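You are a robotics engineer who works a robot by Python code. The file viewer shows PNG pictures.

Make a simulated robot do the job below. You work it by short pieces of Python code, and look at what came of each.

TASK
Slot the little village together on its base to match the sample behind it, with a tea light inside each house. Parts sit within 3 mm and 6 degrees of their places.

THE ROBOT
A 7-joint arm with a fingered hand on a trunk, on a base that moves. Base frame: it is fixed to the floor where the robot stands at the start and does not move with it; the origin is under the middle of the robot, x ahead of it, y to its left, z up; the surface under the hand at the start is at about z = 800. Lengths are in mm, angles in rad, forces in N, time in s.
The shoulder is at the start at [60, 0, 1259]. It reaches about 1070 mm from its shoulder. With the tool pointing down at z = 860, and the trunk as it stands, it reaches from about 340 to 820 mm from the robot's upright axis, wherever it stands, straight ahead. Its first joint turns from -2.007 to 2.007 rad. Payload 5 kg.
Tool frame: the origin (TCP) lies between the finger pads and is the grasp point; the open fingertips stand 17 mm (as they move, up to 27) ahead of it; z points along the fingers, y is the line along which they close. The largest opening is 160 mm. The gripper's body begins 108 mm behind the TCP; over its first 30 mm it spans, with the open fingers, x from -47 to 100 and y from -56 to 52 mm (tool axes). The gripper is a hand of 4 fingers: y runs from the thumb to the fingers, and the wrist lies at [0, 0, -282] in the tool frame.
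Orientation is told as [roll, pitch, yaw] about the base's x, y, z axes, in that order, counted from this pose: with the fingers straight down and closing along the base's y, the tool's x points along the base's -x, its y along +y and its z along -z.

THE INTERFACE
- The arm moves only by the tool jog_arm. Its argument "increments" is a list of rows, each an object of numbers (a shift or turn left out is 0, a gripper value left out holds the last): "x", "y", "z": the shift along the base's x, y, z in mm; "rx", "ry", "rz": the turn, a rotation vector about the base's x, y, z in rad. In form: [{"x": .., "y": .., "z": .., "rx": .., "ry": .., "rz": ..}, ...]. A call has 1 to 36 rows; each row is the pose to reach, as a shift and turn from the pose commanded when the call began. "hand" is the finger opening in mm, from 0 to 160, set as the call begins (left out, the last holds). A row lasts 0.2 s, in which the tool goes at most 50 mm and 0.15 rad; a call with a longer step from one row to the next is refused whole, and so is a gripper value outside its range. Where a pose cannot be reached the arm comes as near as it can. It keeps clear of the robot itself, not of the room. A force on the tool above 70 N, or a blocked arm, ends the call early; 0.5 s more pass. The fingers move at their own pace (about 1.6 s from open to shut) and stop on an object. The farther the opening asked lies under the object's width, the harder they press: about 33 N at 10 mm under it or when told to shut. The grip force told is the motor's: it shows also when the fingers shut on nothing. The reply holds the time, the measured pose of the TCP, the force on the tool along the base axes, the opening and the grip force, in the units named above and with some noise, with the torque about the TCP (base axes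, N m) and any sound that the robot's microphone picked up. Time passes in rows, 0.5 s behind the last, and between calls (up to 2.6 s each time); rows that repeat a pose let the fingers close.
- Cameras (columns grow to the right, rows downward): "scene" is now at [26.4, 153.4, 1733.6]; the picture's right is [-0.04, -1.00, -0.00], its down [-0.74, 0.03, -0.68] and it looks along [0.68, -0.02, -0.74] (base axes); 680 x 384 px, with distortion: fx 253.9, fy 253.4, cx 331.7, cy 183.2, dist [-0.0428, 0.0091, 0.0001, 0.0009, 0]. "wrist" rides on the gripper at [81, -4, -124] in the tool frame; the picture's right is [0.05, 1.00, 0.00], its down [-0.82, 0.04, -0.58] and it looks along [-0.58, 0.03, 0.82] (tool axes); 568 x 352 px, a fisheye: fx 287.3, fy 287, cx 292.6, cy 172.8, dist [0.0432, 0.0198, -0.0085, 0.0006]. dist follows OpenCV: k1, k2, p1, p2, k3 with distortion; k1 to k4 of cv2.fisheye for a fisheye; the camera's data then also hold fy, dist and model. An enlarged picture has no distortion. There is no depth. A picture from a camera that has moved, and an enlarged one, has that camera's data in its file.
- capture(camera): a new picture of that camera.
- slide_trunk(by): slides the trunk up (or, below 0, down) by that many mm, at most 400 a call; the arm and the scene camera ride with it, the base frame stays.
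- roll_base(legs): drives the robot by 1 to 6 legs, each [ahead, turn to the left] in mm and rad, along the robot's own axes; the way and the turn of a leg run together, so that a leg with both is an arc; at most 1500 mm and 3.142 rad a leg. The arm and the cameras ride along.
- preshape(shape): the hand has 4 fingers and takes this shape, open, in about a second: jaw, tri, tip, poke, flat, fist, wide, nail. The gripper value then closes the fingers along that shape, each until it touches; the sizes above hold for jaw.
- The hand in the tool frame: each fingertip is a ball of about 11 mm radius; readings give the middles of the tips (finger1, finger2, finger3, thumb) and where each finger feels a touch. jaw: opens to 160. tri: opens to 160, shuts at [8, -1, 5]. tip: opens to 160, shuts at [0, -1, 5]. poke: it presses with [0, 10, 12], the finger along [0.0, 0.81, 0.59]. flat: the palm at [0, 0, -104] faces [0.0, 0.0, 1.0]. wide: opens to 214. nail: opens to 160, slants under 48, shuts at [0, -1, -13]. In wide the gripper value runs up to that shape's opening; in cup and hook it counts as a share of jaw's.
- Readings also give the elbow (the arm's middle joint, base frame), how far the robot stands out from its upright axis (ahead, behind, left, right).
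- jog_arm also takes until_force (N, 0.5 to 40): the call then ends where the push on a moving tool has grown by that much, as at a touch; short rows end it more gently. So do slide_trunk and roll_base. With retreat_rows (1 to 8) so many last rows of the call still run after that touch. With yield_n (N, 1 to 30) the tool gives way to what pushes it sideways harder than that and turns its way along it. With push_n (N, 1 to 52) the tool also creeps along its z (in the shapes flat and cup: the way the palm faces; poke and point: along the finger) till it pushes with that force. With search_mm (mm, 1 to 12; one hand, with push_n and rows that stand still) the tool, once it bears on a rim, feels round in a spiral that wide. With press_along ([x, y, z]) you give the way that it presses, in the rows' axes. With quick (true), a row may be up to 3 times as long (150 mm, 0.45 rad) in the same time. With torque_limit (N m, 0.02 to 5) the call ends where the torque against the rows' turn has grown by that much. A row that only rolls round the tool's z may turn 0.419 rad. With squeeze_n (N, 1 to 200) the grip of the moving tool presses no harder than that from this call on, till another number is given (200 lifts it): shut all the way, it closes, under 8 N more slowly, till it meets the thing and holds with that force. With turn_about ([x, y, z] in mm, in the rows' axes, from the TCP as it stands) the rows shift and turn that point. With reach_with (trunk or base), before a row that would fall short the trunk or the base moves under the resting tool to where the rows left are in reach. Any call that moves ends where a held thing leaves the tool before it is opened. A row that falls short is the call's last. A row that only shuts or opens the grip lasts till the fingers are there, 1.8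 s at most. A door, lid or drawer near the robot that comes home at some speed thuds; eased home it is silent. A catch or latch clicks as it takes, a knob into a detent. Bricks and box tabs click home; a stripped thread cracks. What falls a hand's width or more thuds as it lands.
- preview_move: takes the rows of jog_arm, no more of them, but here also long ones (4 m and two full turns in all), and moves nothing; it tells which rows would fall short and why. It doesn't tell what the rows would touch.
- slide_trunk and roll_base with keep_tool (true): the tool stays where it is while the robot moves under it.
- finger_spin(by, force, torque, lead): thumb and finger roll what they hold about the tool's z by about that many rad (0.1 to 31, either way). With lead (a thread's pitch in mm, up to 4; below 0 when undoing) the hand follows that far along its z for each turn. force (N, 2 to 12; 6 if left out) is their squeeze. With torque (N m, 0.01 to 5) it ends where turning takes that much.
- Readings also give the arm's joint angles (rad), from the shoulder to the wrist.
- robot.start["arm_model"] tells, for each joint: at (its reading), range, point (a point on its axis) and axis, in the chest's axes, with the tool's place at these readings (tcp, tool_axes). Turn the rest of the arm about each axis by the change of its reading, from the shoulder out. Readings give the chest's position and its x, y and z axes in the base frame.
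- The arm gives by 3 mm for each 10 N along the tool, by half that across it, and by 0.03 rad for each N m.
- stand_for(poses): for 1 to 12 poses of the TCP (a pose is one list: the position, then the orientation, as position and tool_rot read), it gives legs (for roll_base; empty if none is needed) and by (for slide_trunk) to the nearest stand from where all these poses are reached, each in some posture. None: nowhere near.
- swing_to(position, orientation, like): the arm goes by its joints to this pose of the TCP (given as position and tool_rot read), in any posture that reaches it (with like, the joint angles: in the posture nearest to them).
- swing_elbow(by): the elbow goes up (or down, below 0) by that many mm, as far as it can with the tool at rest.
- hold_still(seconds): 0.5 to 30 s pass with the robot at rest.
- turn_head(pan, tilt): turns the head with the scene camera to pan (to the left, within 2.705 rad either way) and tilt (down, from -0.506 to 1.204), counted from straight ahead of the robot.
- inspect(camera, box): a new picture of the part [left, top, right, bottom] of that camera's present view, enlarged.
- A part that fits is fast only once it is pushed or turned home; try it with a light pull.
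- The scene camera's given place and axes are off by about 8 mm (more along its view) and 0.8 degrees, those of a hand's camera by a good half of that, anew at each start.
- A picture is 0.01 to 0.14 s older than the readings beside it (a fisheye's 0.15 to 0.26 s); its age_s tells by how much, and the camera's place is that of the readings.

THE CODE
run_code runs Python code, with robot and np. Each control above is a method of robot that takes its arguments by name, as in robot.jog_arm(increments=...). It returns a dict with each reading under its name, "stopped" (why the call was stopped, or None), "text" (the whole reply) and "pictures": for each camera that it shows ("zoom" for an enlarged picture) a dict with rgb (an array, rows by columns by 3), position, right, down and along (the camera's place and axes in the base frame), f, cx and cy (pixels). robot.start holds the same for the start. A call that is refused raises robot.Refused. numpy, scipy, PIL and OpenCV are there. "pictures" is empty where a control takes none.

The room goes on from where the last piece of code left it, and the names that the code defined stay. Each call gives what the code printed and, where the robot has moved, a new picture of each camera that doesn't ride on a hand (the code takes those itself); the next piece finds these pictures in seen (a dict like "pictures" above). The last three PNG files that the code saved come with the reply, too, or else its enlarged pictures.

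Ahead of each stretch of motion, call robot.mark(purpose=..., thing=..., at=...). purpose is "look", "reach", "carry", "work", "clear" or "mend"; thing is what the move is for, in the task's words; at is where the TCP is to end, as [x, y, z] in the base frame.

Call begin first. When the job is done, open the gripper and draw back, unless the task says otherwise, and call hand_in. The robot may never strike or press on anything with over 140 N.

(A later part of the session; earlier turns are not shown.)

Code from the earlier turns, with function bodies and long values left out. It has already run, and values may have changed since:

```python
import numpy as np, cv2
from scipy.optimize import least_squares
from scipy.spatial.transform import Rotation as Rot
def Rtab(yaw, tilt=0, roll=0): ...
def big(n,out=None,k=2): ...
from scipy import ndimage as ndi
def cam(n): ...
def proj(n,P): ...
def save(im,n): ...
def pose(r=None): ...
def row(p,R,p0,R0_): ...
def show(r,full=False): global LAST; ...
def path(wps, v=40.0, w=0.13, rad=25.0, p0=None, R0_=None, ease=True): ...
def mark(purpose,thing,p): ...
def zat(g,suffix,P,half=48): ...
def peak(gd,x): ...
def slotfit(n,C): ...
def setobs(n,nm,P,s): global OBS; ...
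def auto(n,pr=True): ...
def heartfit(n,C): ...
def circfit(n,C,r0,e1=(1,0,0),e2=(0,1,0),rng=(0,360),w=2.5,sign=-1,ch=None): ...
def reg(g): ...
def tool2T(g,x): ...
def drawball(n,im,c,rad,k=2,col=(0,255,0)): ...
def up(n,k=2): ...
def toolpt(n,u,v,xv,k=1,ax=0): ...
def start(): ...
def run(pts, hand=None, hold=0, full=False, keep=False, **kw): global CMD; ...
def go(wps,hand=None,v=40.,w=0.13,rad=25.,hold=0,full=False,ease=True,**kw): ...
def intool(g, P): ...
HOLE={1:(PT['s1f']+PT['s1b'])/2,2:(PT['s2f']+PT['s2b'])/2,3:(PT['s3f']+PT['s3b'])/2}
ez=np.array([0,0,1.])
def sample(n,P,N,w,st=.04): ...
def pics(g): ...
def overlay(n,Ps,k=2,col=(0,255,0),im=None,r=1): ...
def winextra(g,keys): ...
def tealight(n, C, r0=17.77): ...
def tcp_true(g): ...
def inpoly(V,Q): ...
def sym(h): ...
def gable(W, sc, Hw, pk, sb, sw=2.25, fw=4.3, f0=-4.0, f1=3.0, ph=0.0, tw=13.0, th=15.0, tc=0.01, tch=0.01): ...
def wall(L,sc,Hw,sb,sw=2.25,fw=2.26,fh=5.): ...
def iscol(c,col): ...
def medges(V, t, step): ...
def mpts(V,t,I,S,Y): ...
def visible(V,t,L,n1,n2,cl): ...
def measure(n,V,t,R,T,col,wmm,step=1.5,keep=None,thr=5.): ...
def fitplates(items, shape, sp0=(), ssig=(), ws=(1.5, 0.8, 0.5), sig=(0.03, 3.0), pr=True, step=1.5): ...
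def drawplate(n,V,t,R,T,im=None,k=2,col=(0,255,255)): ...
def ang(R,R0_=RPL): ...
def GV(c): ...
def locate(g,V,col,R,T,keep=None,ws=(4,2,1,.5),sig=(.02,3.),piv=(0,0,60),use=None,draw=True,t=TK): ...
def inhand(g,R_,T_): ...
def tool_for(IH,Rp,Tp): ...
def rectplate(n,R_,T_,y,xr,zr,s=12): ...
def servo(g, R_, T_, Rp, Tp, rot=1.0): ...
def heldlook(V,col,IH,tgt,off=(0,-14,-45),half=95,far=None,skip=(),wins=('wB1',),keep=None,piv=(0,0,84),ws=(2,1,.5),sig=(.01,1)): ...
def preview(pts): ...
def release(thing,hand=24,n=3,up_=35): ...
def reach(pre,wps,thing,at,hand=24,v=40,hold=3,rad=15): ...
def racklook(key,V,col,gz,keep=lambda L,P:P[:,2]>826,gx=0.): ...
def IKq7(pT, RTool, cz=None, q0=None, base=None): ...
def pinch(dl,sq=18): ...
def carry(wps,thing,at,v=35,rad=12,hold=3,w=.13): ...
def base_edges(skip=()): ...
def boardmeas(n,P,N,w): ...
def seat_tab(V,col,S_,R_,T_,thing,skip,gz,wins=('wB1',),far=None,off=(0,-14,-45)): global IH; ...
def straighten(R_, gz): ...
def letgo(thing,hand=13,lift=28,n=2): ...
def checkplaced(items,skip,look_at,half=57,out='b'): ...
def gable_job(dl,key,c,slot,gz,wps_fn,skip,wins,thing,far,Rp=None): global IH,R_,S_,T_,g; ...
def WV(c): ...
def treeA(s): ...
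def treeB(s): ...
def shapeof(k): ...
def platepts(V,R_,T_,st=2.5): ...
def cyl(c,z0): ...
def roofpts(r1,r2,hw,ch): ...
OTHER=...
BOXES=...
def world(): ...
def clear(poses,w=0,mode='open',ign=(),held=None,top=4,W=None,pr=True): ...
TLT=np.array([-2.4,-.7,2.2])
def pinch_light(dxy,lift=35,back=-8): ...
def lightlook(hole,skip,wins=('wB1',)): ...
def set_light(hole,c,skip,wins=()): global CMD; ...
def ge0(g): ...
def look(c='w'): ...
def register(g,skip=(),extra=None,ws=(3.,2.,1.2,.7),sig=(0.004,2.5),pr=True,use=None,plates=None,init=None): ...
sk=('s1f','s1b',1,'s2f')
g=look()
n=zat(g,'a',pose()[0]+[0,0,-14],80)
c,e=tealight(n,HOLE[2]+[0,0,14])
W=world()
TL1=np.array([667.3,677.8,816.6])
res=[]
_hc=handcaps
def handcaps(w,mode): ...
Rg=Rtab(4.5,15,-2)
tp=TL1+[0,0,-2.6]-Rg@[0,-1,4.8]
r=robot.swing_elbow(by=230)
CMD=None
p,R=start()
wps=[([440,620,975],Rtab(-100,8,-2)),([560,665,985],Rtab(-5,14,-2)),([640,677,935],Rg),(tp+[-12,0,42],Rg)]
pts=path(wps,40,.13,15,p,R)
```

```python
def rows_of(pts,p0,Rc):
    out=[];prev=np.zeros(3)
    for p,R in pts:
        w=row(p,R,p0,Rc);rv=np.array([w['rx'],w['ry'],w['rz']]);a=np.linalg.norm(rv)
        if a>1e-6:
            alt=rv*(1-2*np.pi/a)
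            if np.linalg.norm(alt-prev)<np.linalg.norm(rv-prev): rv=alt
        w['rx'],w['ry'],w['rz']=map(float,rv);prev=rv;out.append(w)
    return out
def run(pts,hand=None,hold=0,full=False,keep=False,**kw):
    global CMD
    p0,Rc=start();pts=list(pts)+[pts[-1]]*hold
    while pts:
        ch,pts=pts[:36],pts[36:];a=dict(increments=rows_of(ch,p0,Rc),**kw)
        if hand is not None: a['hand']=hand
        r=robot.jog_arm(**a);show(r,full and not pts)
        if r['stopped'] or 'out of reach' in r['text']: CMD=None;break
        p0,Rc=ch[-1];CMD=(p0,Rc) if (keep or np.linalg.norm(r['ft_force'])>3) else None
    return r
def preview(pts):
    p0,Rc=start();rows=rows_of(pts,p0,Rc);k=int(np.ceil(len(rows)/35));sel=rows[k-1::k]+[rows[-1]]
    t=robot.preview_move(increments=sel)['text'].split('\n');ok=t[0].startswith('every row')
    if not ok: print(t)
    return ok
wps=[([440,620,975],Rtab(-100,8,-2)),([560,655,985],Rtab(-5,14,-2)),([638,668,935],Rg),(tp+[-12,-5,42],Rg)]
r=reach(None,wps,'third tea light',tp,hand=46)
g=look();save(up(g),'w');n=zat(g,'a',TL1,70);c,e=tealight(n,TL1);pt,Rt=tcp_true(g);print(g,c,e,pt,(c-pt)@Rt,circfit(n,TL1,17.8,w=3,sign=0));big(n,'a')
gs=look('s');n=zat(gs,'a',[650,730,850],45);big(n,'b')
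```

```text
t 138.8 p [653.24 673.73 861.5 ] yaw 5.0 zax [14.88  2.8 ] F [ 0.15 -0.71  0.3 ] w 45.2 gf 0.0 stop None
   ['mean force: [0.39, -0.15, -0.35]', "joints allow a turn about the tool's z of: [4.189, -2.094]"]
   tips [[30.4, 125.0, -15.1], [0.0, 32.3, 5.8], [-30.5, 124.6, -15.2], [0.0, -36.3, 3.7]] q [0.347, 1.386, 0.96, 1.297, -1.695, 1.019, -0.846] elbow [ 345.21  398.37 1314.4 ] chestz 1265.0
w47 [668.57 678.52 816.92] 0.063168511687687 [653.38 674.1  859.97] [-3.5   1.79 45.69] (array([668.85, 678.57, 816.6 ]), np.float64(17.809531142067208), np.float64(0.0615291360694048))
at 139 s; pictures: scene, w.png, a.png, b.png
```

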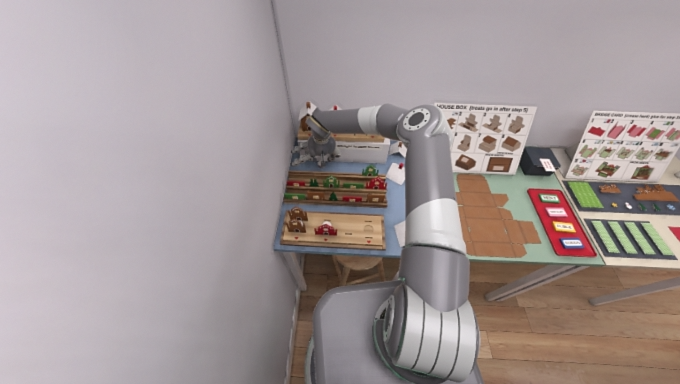

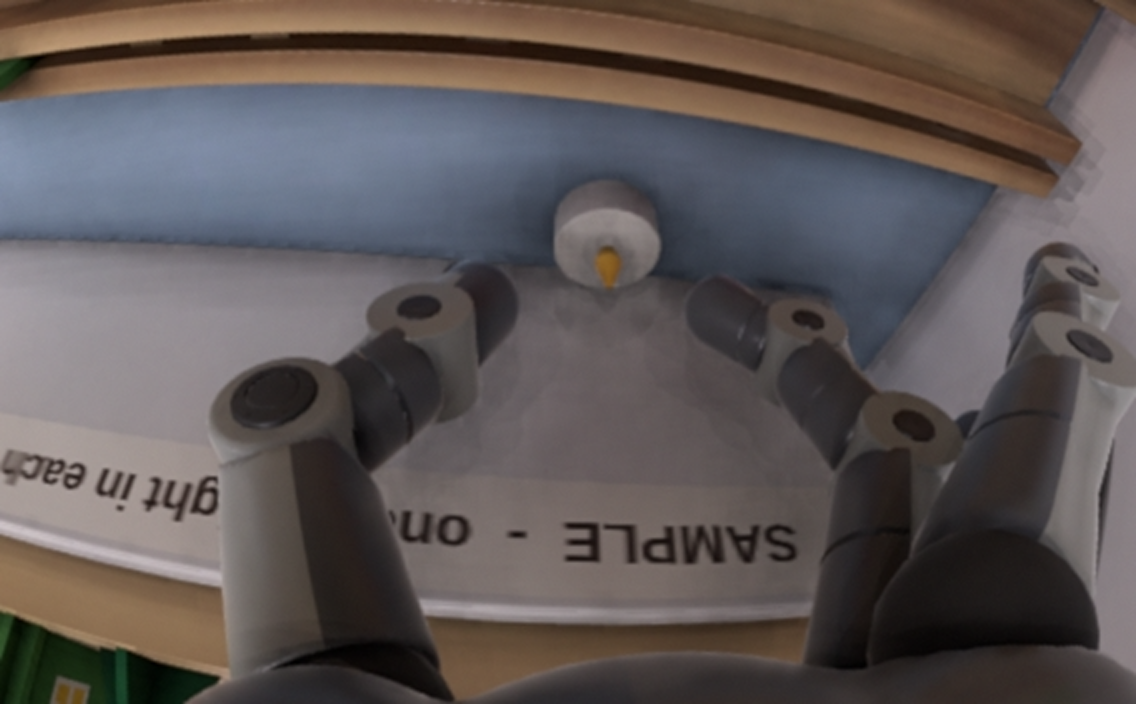

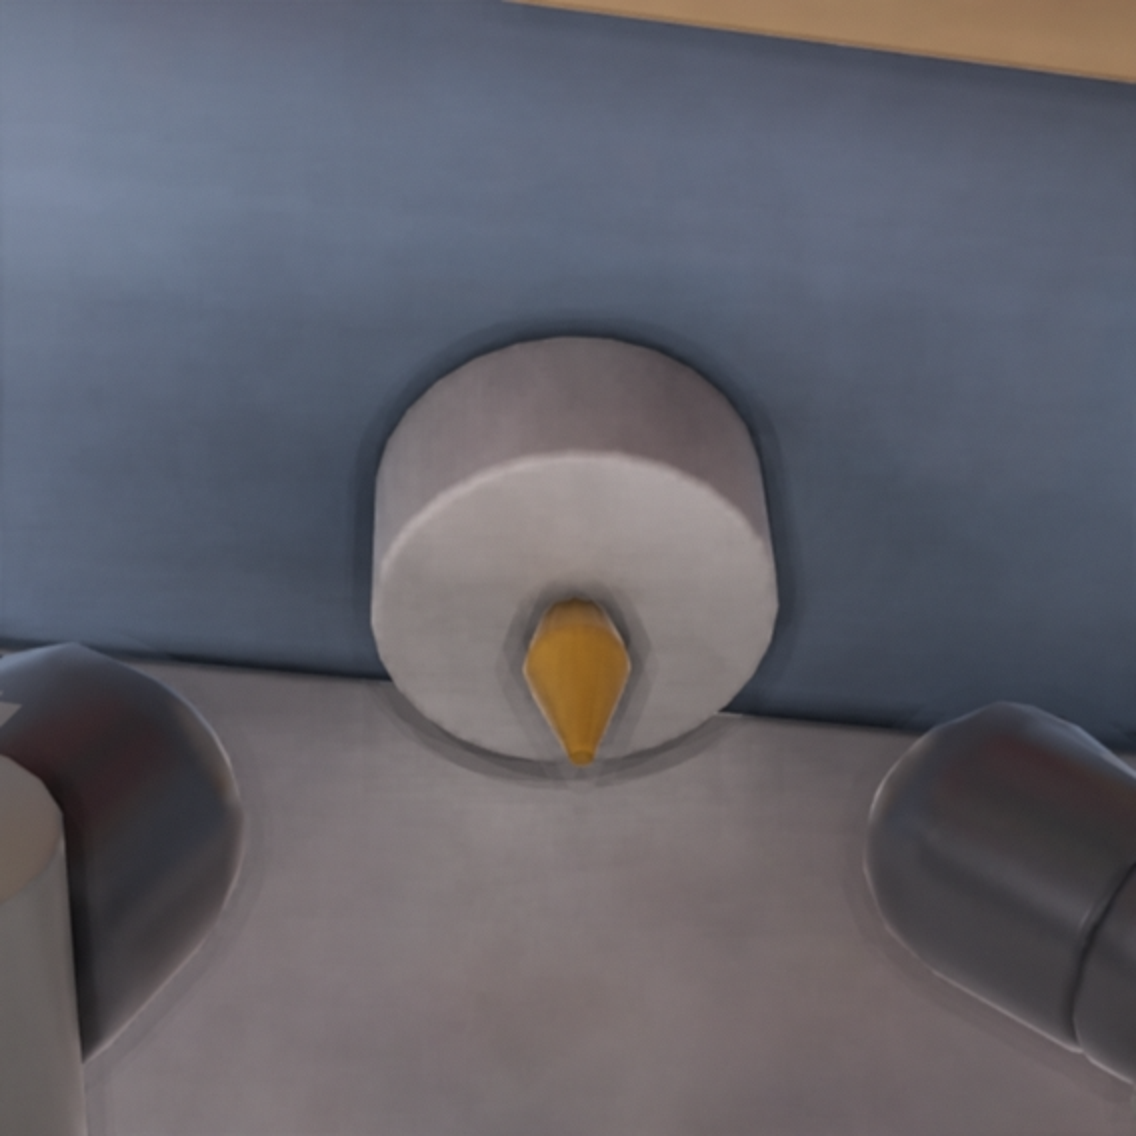

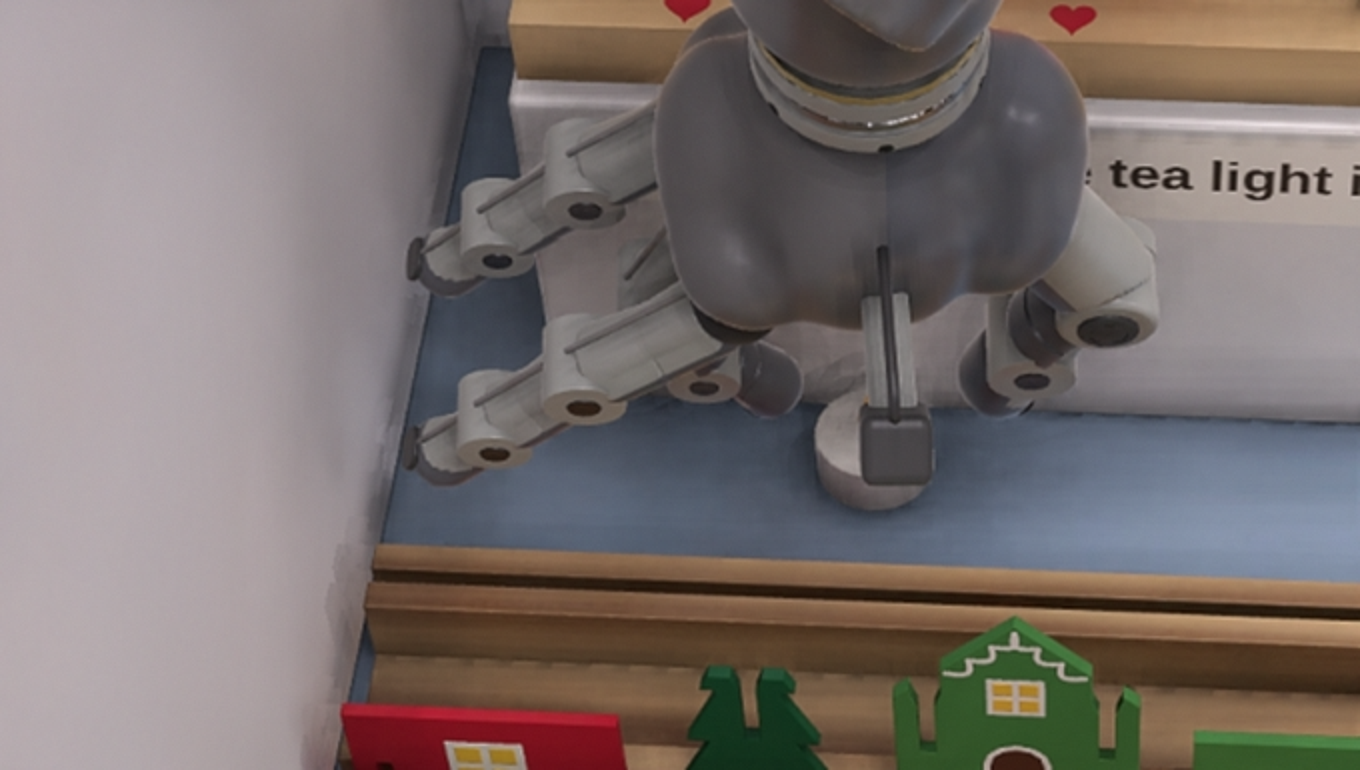

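```python
p,R=start();q=p+(c+[0,0,-3.2]-Rt@[-2.5,-.7,5.5]-pt);print(q-p)
r=go([(q+[-3,0,18],R),(q+[0,0,6],R),(q+[0,0,-3],R)],v=4,rad=2,until_force=3,full=True)
g=look();n=zat(g,'a',TL1,90);c,e=tealight(n,c);pt,Rt=tcp_true(g);print(g,c,e,pt,(c+[0,0,-3.2]-pt)@Rt);big(n,'a')
gs=look('s');n=zat(gs,'a',[650,730,840],45);big(n,'b')
```

```text
[ 11.29   4.63 -41.59]
t 142.0 p [665.15 678.01 821.1 ] yaw 5.2 zax [14.82  2.79] F [-0.21 -0.5   1.4 ] w 45.3 gf 0.1 stop stopped in row 13: the force on the tool changed by as much as was asked; the commanded pose now lies on the row's line, as far along as the tool got
   ['touch: [-, -, -, [7.1, -40.8, 18.2]]', "joints allow a turn about the tool's z of: [4.014, -2.094]", "stopped in row 13: the force on the tool changed by as much as was asked; the commanded pose now lies on the row's line, as far along as the tool got"]
   tips [[30.4, 125.0, -15.1], [0.0, 32.3, 5.8], [-30.5, 124.6, -15.2], [-0.6, -36.1, 3.9]] q [0.305, 1.471, 0.951, 1.183, -1.707, 1.005, -0.881] elbow [ 348.7   411.91 1277.3 ] chestz 1260.9
w49 [667.97 677.73 816.06] 0.06757349395988577 [666.19 678.32 818.86] [-0.08 -0.91  6.22]
at 142 s; pictures: scene, a.png, b.png
```

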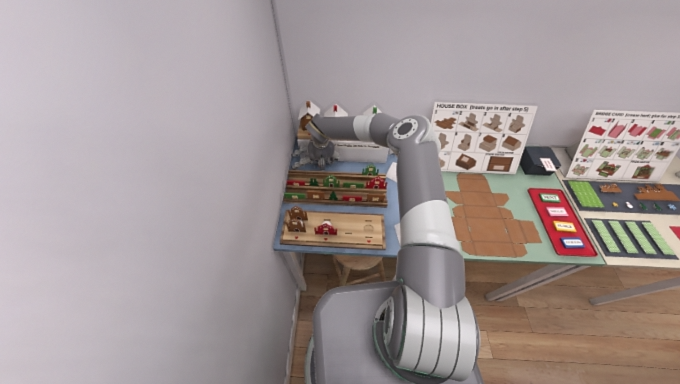

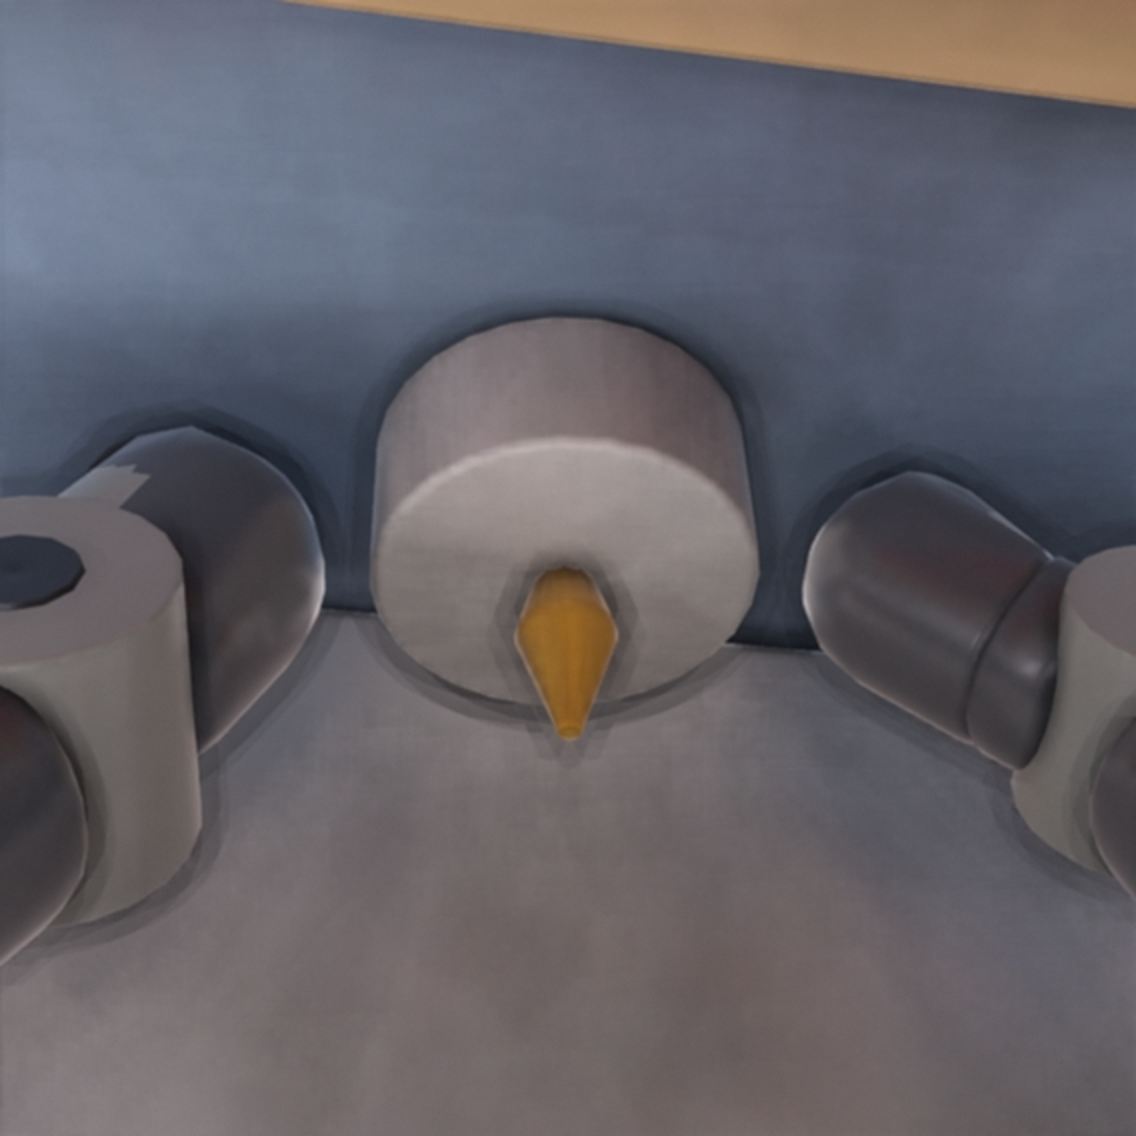

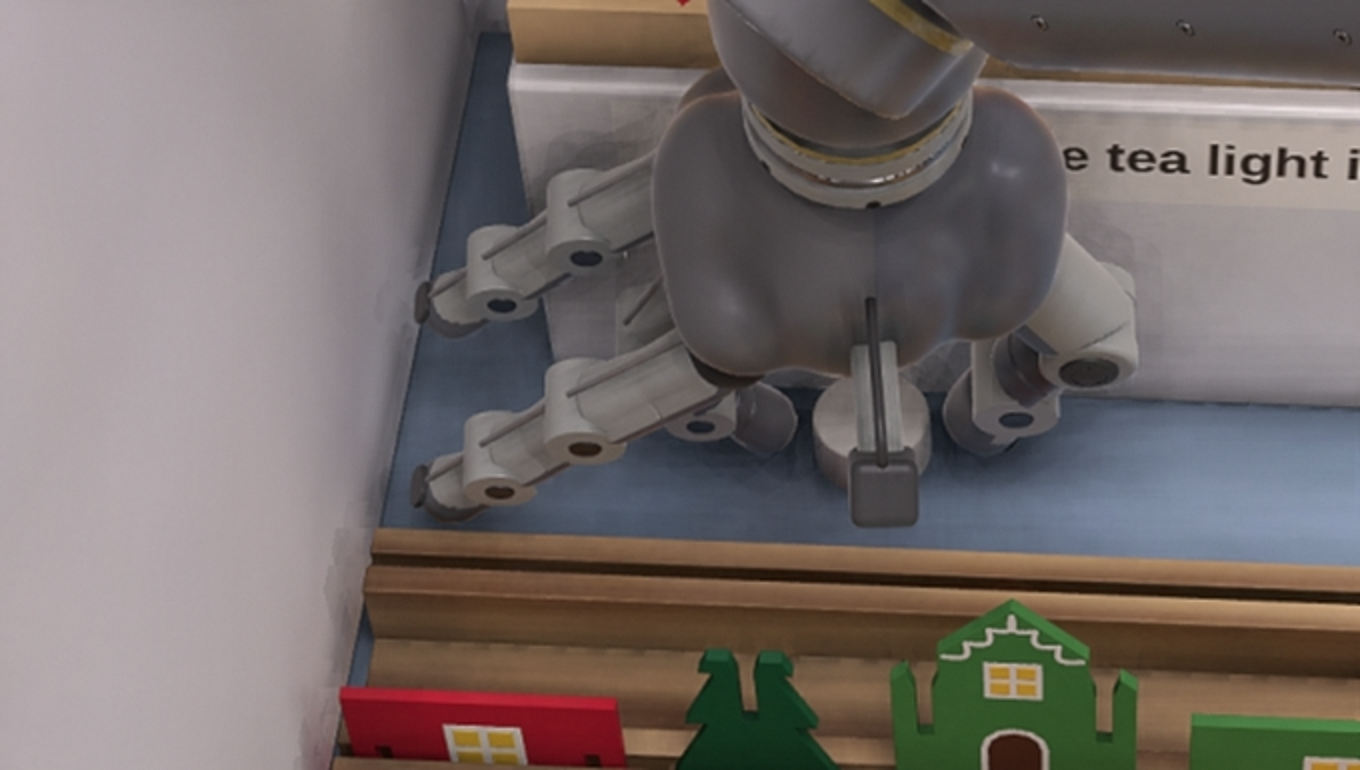

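```python
p,R=start()
r=run([(p+[-1.6,0,.3],R),(p+[-2.0,0,.1],R)],keep=True,hold=1)
g=look();n=zat(g,'a',TL1,90);c,e=tealight(n,c);pt,Rt=tcp_true(g);x=(c+[0,0,-3.2]-pt)@Rt;print(x)
if abs(x[0]+2.3)<1.3 and x[2]<7:
    p,R=start();mark('carry','tea light for the green house',HOLE[3]+[0,0,18])
    Rz=lambda a:Rot.from_euler('z',a,degrees=True).as_matrix()
    pts=[(p+[0,0,z],R) for z in(.1,.2,.3,.4)]+[(p+[da,0,dz],Rz(dy)@R) for da,dz,dy in[(-1,3,0),(-3,10,.5),(-5,19,1.5),(-9,29,3),(-14,38,4),(-16,42,4)]]
    r=run(pts,hand=20,squeeze_n=11,hold=2,full=True)
    g=look();n=zat(g,'a',pose()[0]+[0,0,-3],80);pt,Rt=tcp_true(g);c,e=tealight(n,pt+Rt@TLT);print(g,c,e,pt,(c-pt)@Rt);big(n,'a')
```

```text
t 142.7 p [663.67 678.21 820.6 ] yaw 5.1 zax [14.87  2.88] F [-0.23  1.62  0.9 ] w 43.9 gf 0.2 stop None
   ['touch: [-, -, -, [7.7, -40.2, 19.1]]', "joints allow a turn about the tool's z of: [4.189, -2.094]"]
[-1.43 -2.08  7.34]
at 143 s; pictures: scene, 317_zoom.png
```

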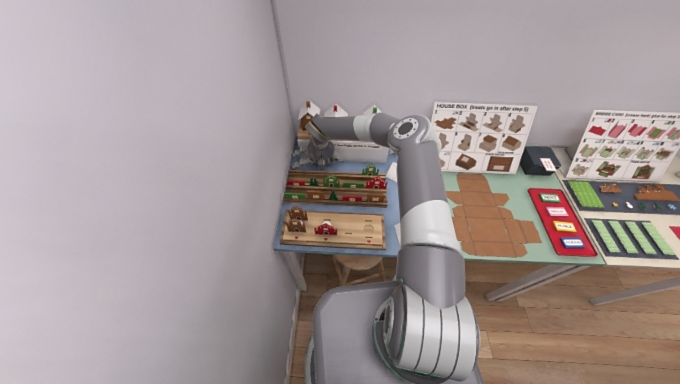

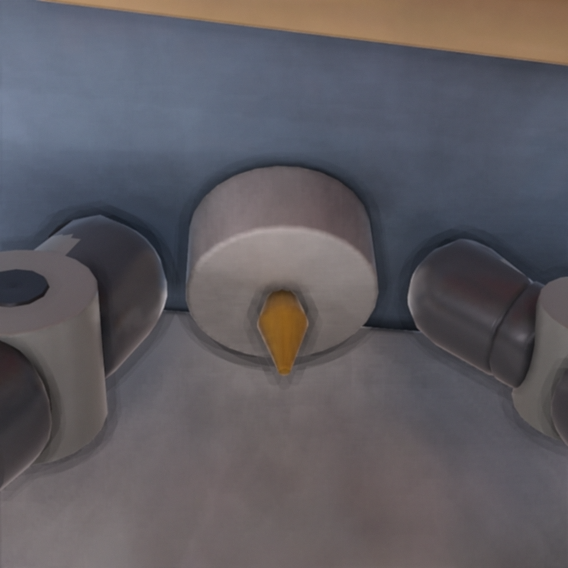

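```python
p,R=start();mark('carry','tea light for the green house',HOLE[3]+[0,0,18])
Rz=lambda a:Rot.from_euler('z',a,degrees=True).as_matrix()
pts=[(p+[x,y,0],R) for x,y in((-.2,-.3),(-.4,-.6),(-.5,-.8),(-.6,-.9))]+[(p+[da-.6,-.9,dz],Rz(dy)@R) for da,dz,dy in[(-1,3,0),(-3,10,.5),(-5,19,1.5),(-9,29,3),(-14,38,4),(-16,42,4)]]
r=run(pts,hand=20,squeeze_n=11,hold=2,full=True)
g=look();n=zat(g,'a',pose()[0]+[0,0,-3],80);pt,Rt=tcp_true(g);c,e=tealight(n,pt+Rt@TLT);print(g,c,e,pt,(c-pt)@Rt);big(n,'a')
```

```text
t 145.9 p [648.26 676.66 863.1 ] yaw 9.0 zax [14.43  4.17] F [ 0.22 -0.35  0.5 ] w 33.3 gf 10.7 stop None
   ['mean force: [-0.32, -0.07, 0.2]', 'touch: [-, [-0.6, 17.7, 5.7], -, [-0.3, -17.9, 4.0]]', "joints allow a turn about the tool's z of: [4.014, -2.094]"]
   tips [[29.8, 94.8, 4.0], [0.1, 24.5, 4.6], [-29.7, 100.2, 2.8], [-0.2, -28.2, 4.6]] q [0.363, 1.374, 0.97, 1.321, -1.674, 1.007, -0.908] elbow [ 343.7   393.55 1314.6 ] chestz 1260.9
w52 [651.32 676.74 859.6 ] 0.173030098369642 [647.64 676.92 862.61] [-2.7  -0.85  3.82]
at 146 s; pictures: scene, a.png
```

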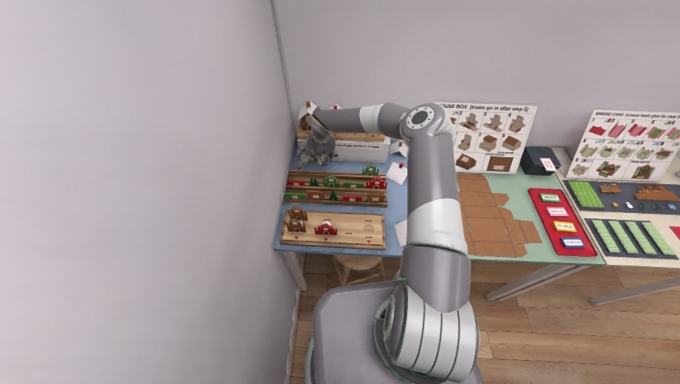

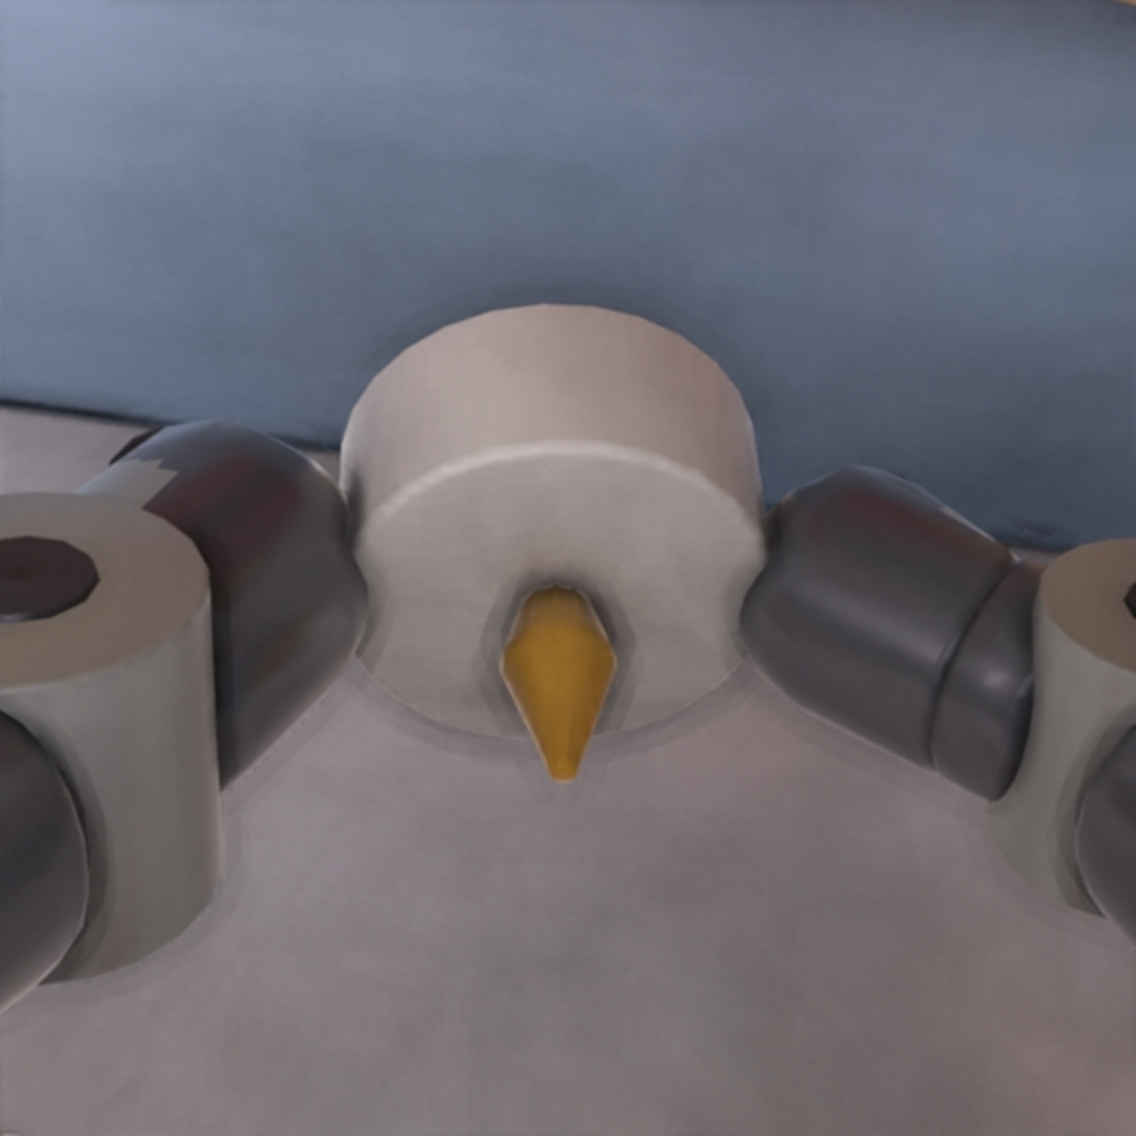

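```python
del OTHER['TL1'];TLH=(c-pt)@Rt;p,R=start();held=(cyl([0,0],0)-[0,0,17])@Rt+TLH
Rp=Rz(41)@R;pf=HOLE[3]+[0,0,17+13]-Rp@TLH
clear([(pf-[0,0,13],Rp)],33,'hold',top=4);clear([(pf-[0,0,11],Rp)],45,'open',top=4)
wps=[([635,670,925],R),([585,640,955],Rz(3)@R),([440,530,950],Rz(25)@R),([pf[0]+5,pf[1]+3,890],Rp),(pf+[0,0,0],Rp)]
pts=path(wps,30,.13,15,p,R);clear(pts,33,'hold',held=held,top=5)
r=carry(wps,'tea light for the green house',pf-[0,0,14],v=30,rad=15)
sk=('s1f','s1b',1,'s2f',2)
g,c=lightlook(3,sk,('wB2',));save(up(g),'w')
```

```text
clr [('base', 2.2, [0, -29, 4], 0), ('frame', 9.6, [0, -29, 4], 0), ('table', 18.4, [30, 94, 6], 0), ('PgR1', 31.7, [-30, 94, 6], 0)]
  clr [('base', 4.0, [0, -35, 4], 0), ('frame', 11.4, [0, -35, 4], 0), ('table', 24.6, [0, -35, 4], 0), ('PgR1', 41.7, [-30, 119, -20], 0)]
  clr [('base', 15.2, [0, -29, 4], 16), ('box', 20.0, [-30, 94, 6], 0), ('frame', 22.6, [0, -29, 4], 16), ('PgR1', 30.1, [-30, 94, 6], 15), ('rail3', 31.2, [30, 94, 6], 0)]
t 150.4 p [337.15 471.63 854.5 ] yaw 50.3 zax [ 8.24 12.75] F [-0.21 -0.07  0.1 ] w 33.3 gf 10.8 stop None
   ['mean force: [0.12, 0.16, -0.05]', 'touch: [-, [0.1, 17.1, 5.3], -, [-0.1, -17.4, 4.2]]', "joints allow a turn about the tool's z of: [3.84, -3.142]"]
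   tips [[29.8, 94.8, 4.0], [0.1, 24.5, 4.6], [-29.7, 100.2, 2.8], [-0.2, -28.2, 4.6]] q [1.155, 1.133, 0.902, 2.382, -2.046, 0.642, -1.192] elbow [ 182.45  152.85 1402.3 ] chestz 1260.8
w53 n 423 inl 402 pl 38 hearts 1 rot [ 0.11 -0.11  0.26] tr [ 0.07 -1.44 -0.94] sd [0.05 0.06 0.05] [0.21 0.19 0.11]
w53 light [-0.82 -0.73 29.37] 0.15 [-2.46 -1.04  3.29]
at 150 s; pictures: scene, a.png, w.png
```

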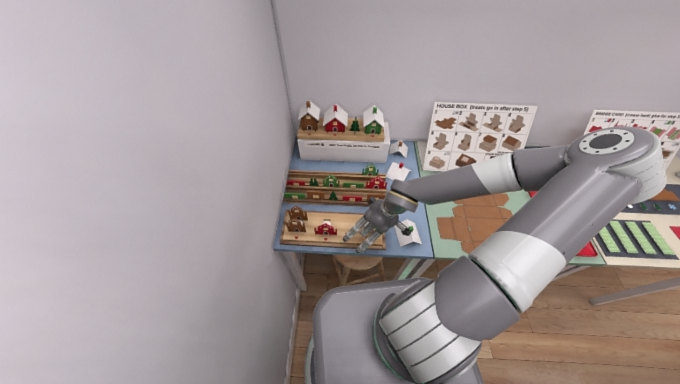

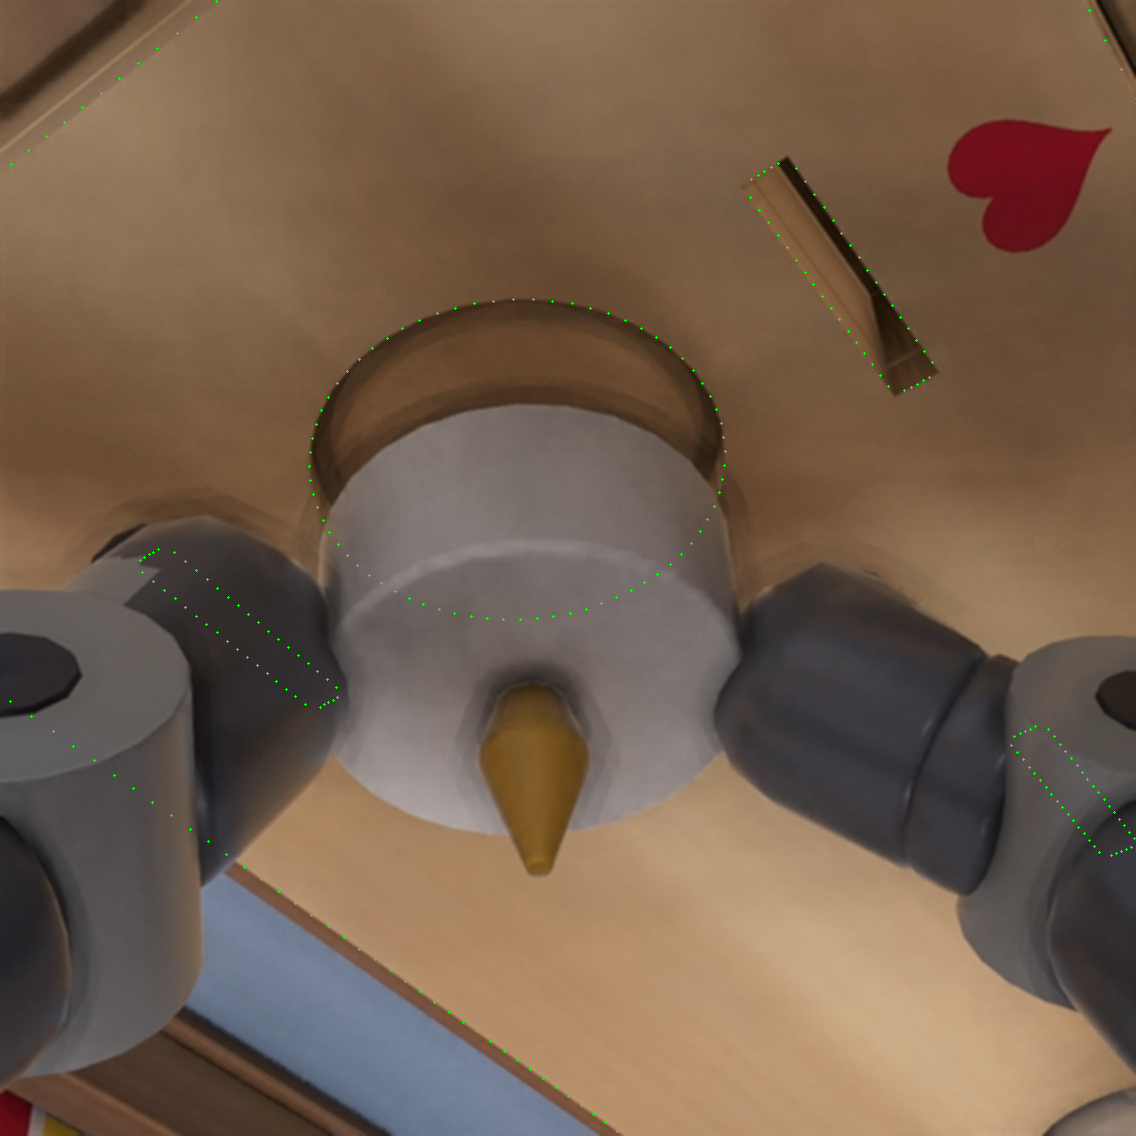

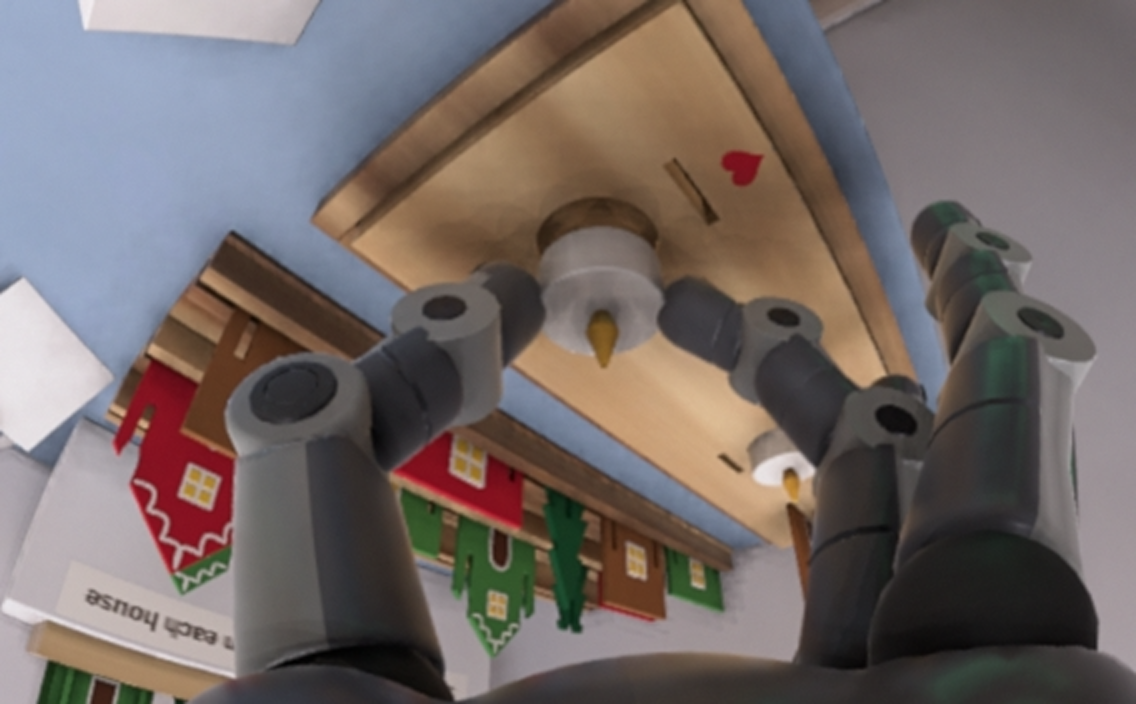

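```python
def lightpose(n,c,hh=17.):
    Rc,t,_=cam(n);u=(t-c)*[1,1,0];u/=np.linalg.norm(u);v=np.cross(ez,u);img=cam(n)[2]['rgb'].astype(np.float32).sum(2)
    tt=np.radians(np.r_[np.arange(-60,61,4.),np.arange(130,165,4.),np.arange(196,231,4.)]);tb=np.radians(np.arange(-70,71,4.))
    def geo(x,dr=0):
        R=Rot.from_rotvec(x[3]*u+x[4]*v).as_matrix();C=c+x[:3];f=lambda th,r_,z:(C+((r_+dr)*(np.cos(th)[:,None]*u+np.sin(th)[:,None]*v)+z*ez)@R.T)
        return np.vstack([f(tt,np.where(np.cos(tt)[:,None]>0,17.55,17.77),0),f(tb,17.95,-hh)]),C,R
    x=np.zeros(5)
    for w in(2,1,.6):
        s=np.arange(-w,w,.04);uv=np.stack([proj(n,geo(x,dr)[0]) for dr in s],1).astype(np.float32);G=np.abs(np.gradient(ndi.gaussian_filter1d(cv2.remap(img,uv[...,0],uv[...,1],cv2.INTER_CUBIC),2,axis=1),axis=1))
        e=np.array([peak(q,s)[0] for q in G]);m=np.array([[np.interp(e[i],s,uv[i,:,k]) for k in(0,1)] for i in range(len(e))]);tg=np.gradient(proj(n,geo(x)[0]),axis=0);nn=np.c_[-tg[:,1],tg[:,0]];nn/=np.linalg.norm(nn,axis=1)[:,None]
        x=least_squares(lambda x:np.r_[((proj(n,geo(x)[0])-m)*nn).sum(1),x[:3]/2,x[3:]/.1],x,loss='cauchy',f_scale=.7).x
    P,C,R=geo(x);save(overlay(n,P),'b');return C,C-hh*R[:,2],np.degrees(x[3:])
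C,Bt,tl=lightpose('w53_a',c);print(C-HOLE[3],Bt-HOLE[3],tl)
C,Bt,tl=lightpose('w45_a',HOLE[2]+[-.3,.1,17.9]);print('ref',C-HOLE[2],Bt-HOLE[2],tl)
C,Bt,tl=lightpose('w53_a',c)
p,R=start();q=p+(HOLE[3]+[0,0,3.5]-Bt)
go([((q*[1,1,0]+[0,0,(p[2]+q[2])/2]),R),(q,R)],v=3,ease=False,hold=3,keep=True)
g,c=lightlook(3,sk,('wB2',));C,Bt,tl=lightpose(g+'_a',c);print(C-HOLE[3],Bt-HOLE[3],tl)
```

```text
[ 0.54  1.55 27.41] [ 0.75  1.27 10.41] [ 1.1  -0.39]
ref [-1.02 -0.1  16.7 ] [-1.55 -0.   -0.29] [0.66 1.67]
t 151.6 p [336.67 469.58 847.5 ] yaw 50.3 zax [ 8.09 12.66] F [ 0.15 -0.42  0.3 ] w 33.3 gf 10.9 stop None
   ['mean force: [-0.34, -0.1, 0.15]', 'touch: [-, [0.0, 16.6, 4.7], -, [0.3, -17.6, 4.0]]', "joints allow a turn about the tool's z of: [3.665, -3.142]"]
w54 n 385 inl 352 pl 31 hearts 1 rot [ 0.07 -0.02  0.11] tr [ 1.41 -1.75 -0.42] sd [0.05 0.06 0.04] [0.21 0.17 0.12]
w54 light [-1.27 -1.77 22.24] 0.1 [-2.63 -1.04  3.64]
[ 0.22  0.72 19.46] [0.77 1.17 2.48] [0.68 2.31]
at 152 s; pictures: scene, a.png, b.png
```

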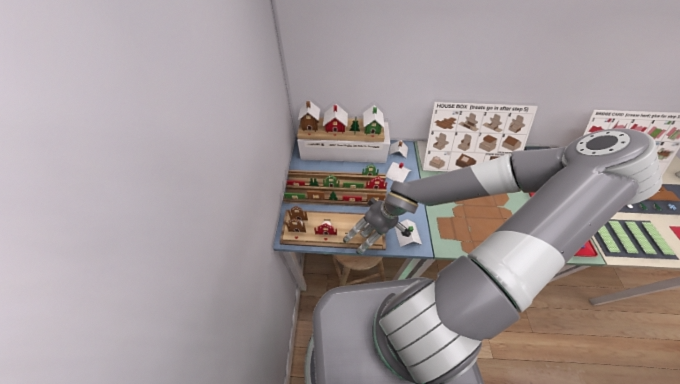

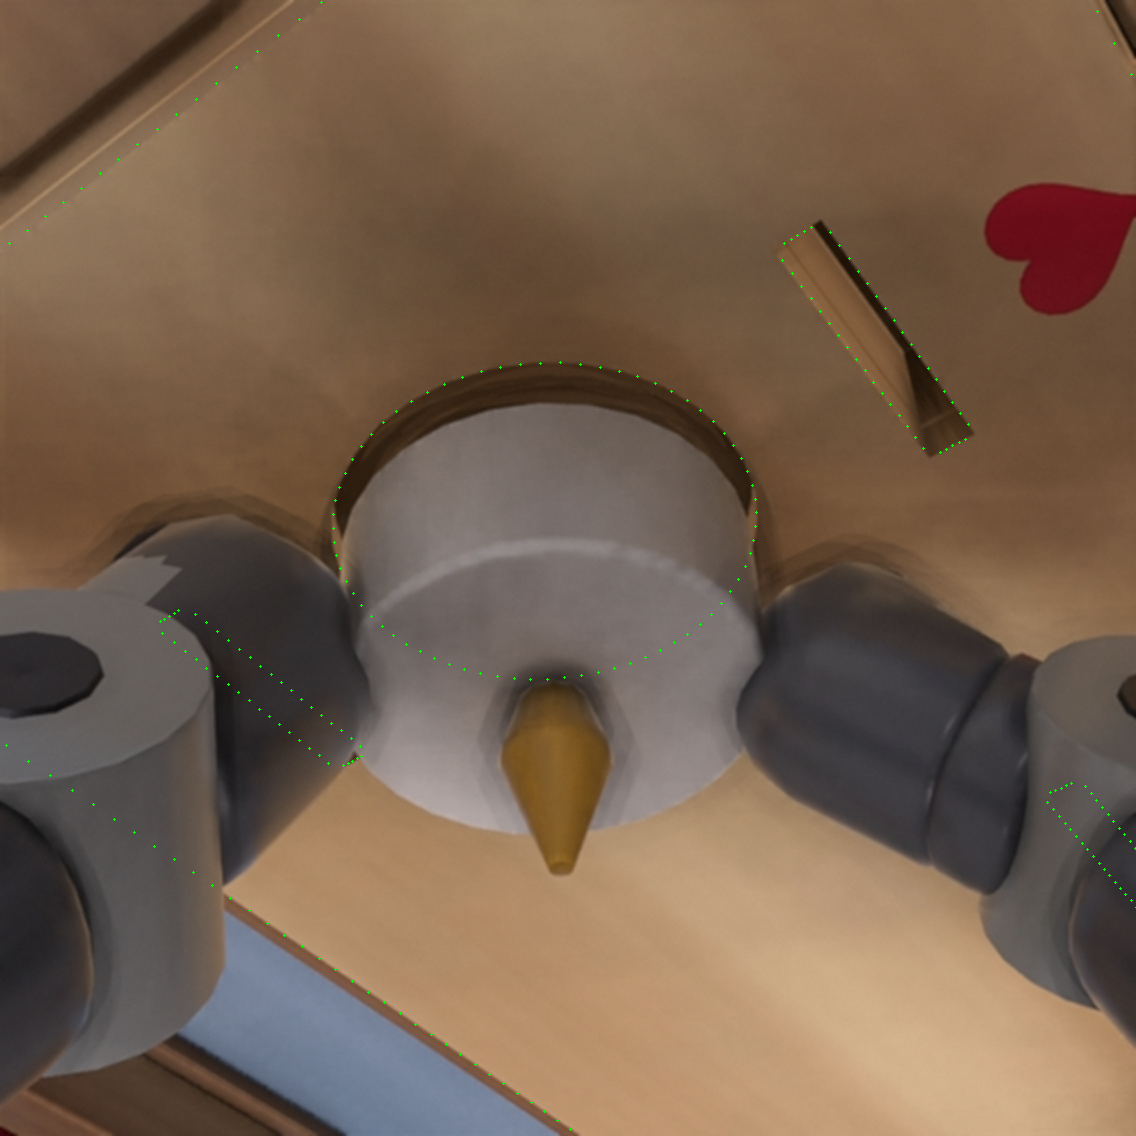

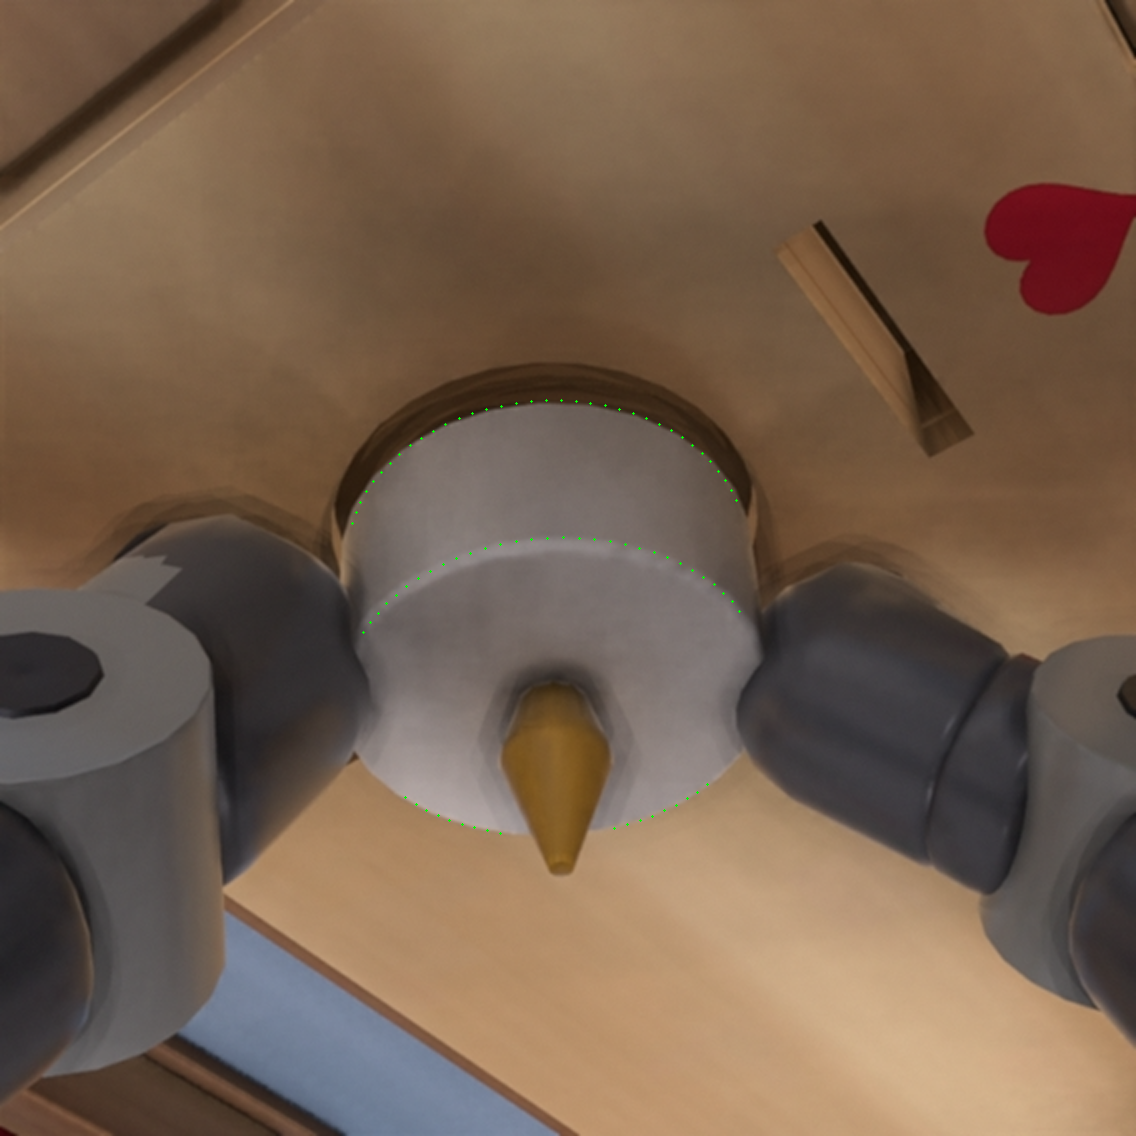

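```python
p,R=start();q=p+[.3,.3,0]
r=run([(q-[0,0,z],R) for z in np.arange(.8,9,1.2)],until_force=3,keep=True,full=True)
g,c=lightlook(3,sk,('wB2',));n=g+'_a'
Rc,t,_=cam(n);u=(t-c)*[1,1,0];a0=np.degrees(np.arctan2(u[1],u[0]))
for h in(0,.8,1.6): q=circfit(n,HOLE[3]+[0,0,h],17.95,rng=(a0-72,a0+72),w=1.0,sign=-1);print(h,q[0]-HOLE[3],q[1:])
```

```text
t 153.4 p [337.24 469.44 841.8 ] yaw 50.2 zax [ 8.18 12.65] F [ 0.29 -0.42  1.  ] w 33.3 gf 10.8 stop stopped in row 7: the force on the tool changed by as much as was asked; the commanded pose now lies on the row's line, as far along as the tool got
   ['touch: [-, [0.0, 17.1, 4.5], -, [1.8, -20.0, 6.5]]', "joints allow a turn about the tool's z of: [3.665, -3.142]", "stopped in row 7: the force on the tool changed by as much as was asked; the commanded pose now lies on the row's line, as far along as the tool got"]
   tips [[29.8, 94.8, 4.0], [0.1, 24.5, 4.6], [-29.7, 100.2, 2.8], [0.2, -28.5, 2.8]] q [1.147, 1.157, 0.88, 2.372, -2.091, 0.646, -1.169] elbow [ 189.13  148.52 1393.8 ] chestz 1260.8
w55 n 337 inl 299 pl 27 hearts 1 rot [ 0.04 -0.    0.14] tr [ 0.27 -1.44 -0.83] sd [0.05 0.06 0.04] [0.21 0.16 0.13]
w55 light [-1.01 -1.72 17.99] 0.11 [-2.56 -1.02  3.45]
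0 [ 0.14 -0.    0.  ] (np.float64(18.124381481006584), np.float64(0.028205745810090832))
0.8 [-0.29 -0.63  0.8 ] (np.float64(18.005753409228788), np.float64(0.02844779607443826))
1.6 [-0.71 -1.26  1.6 ] (np.float64(17.8939213694543), np.float64(0.024768864751733233))
at 153 s; pictures: scene, a.png
```

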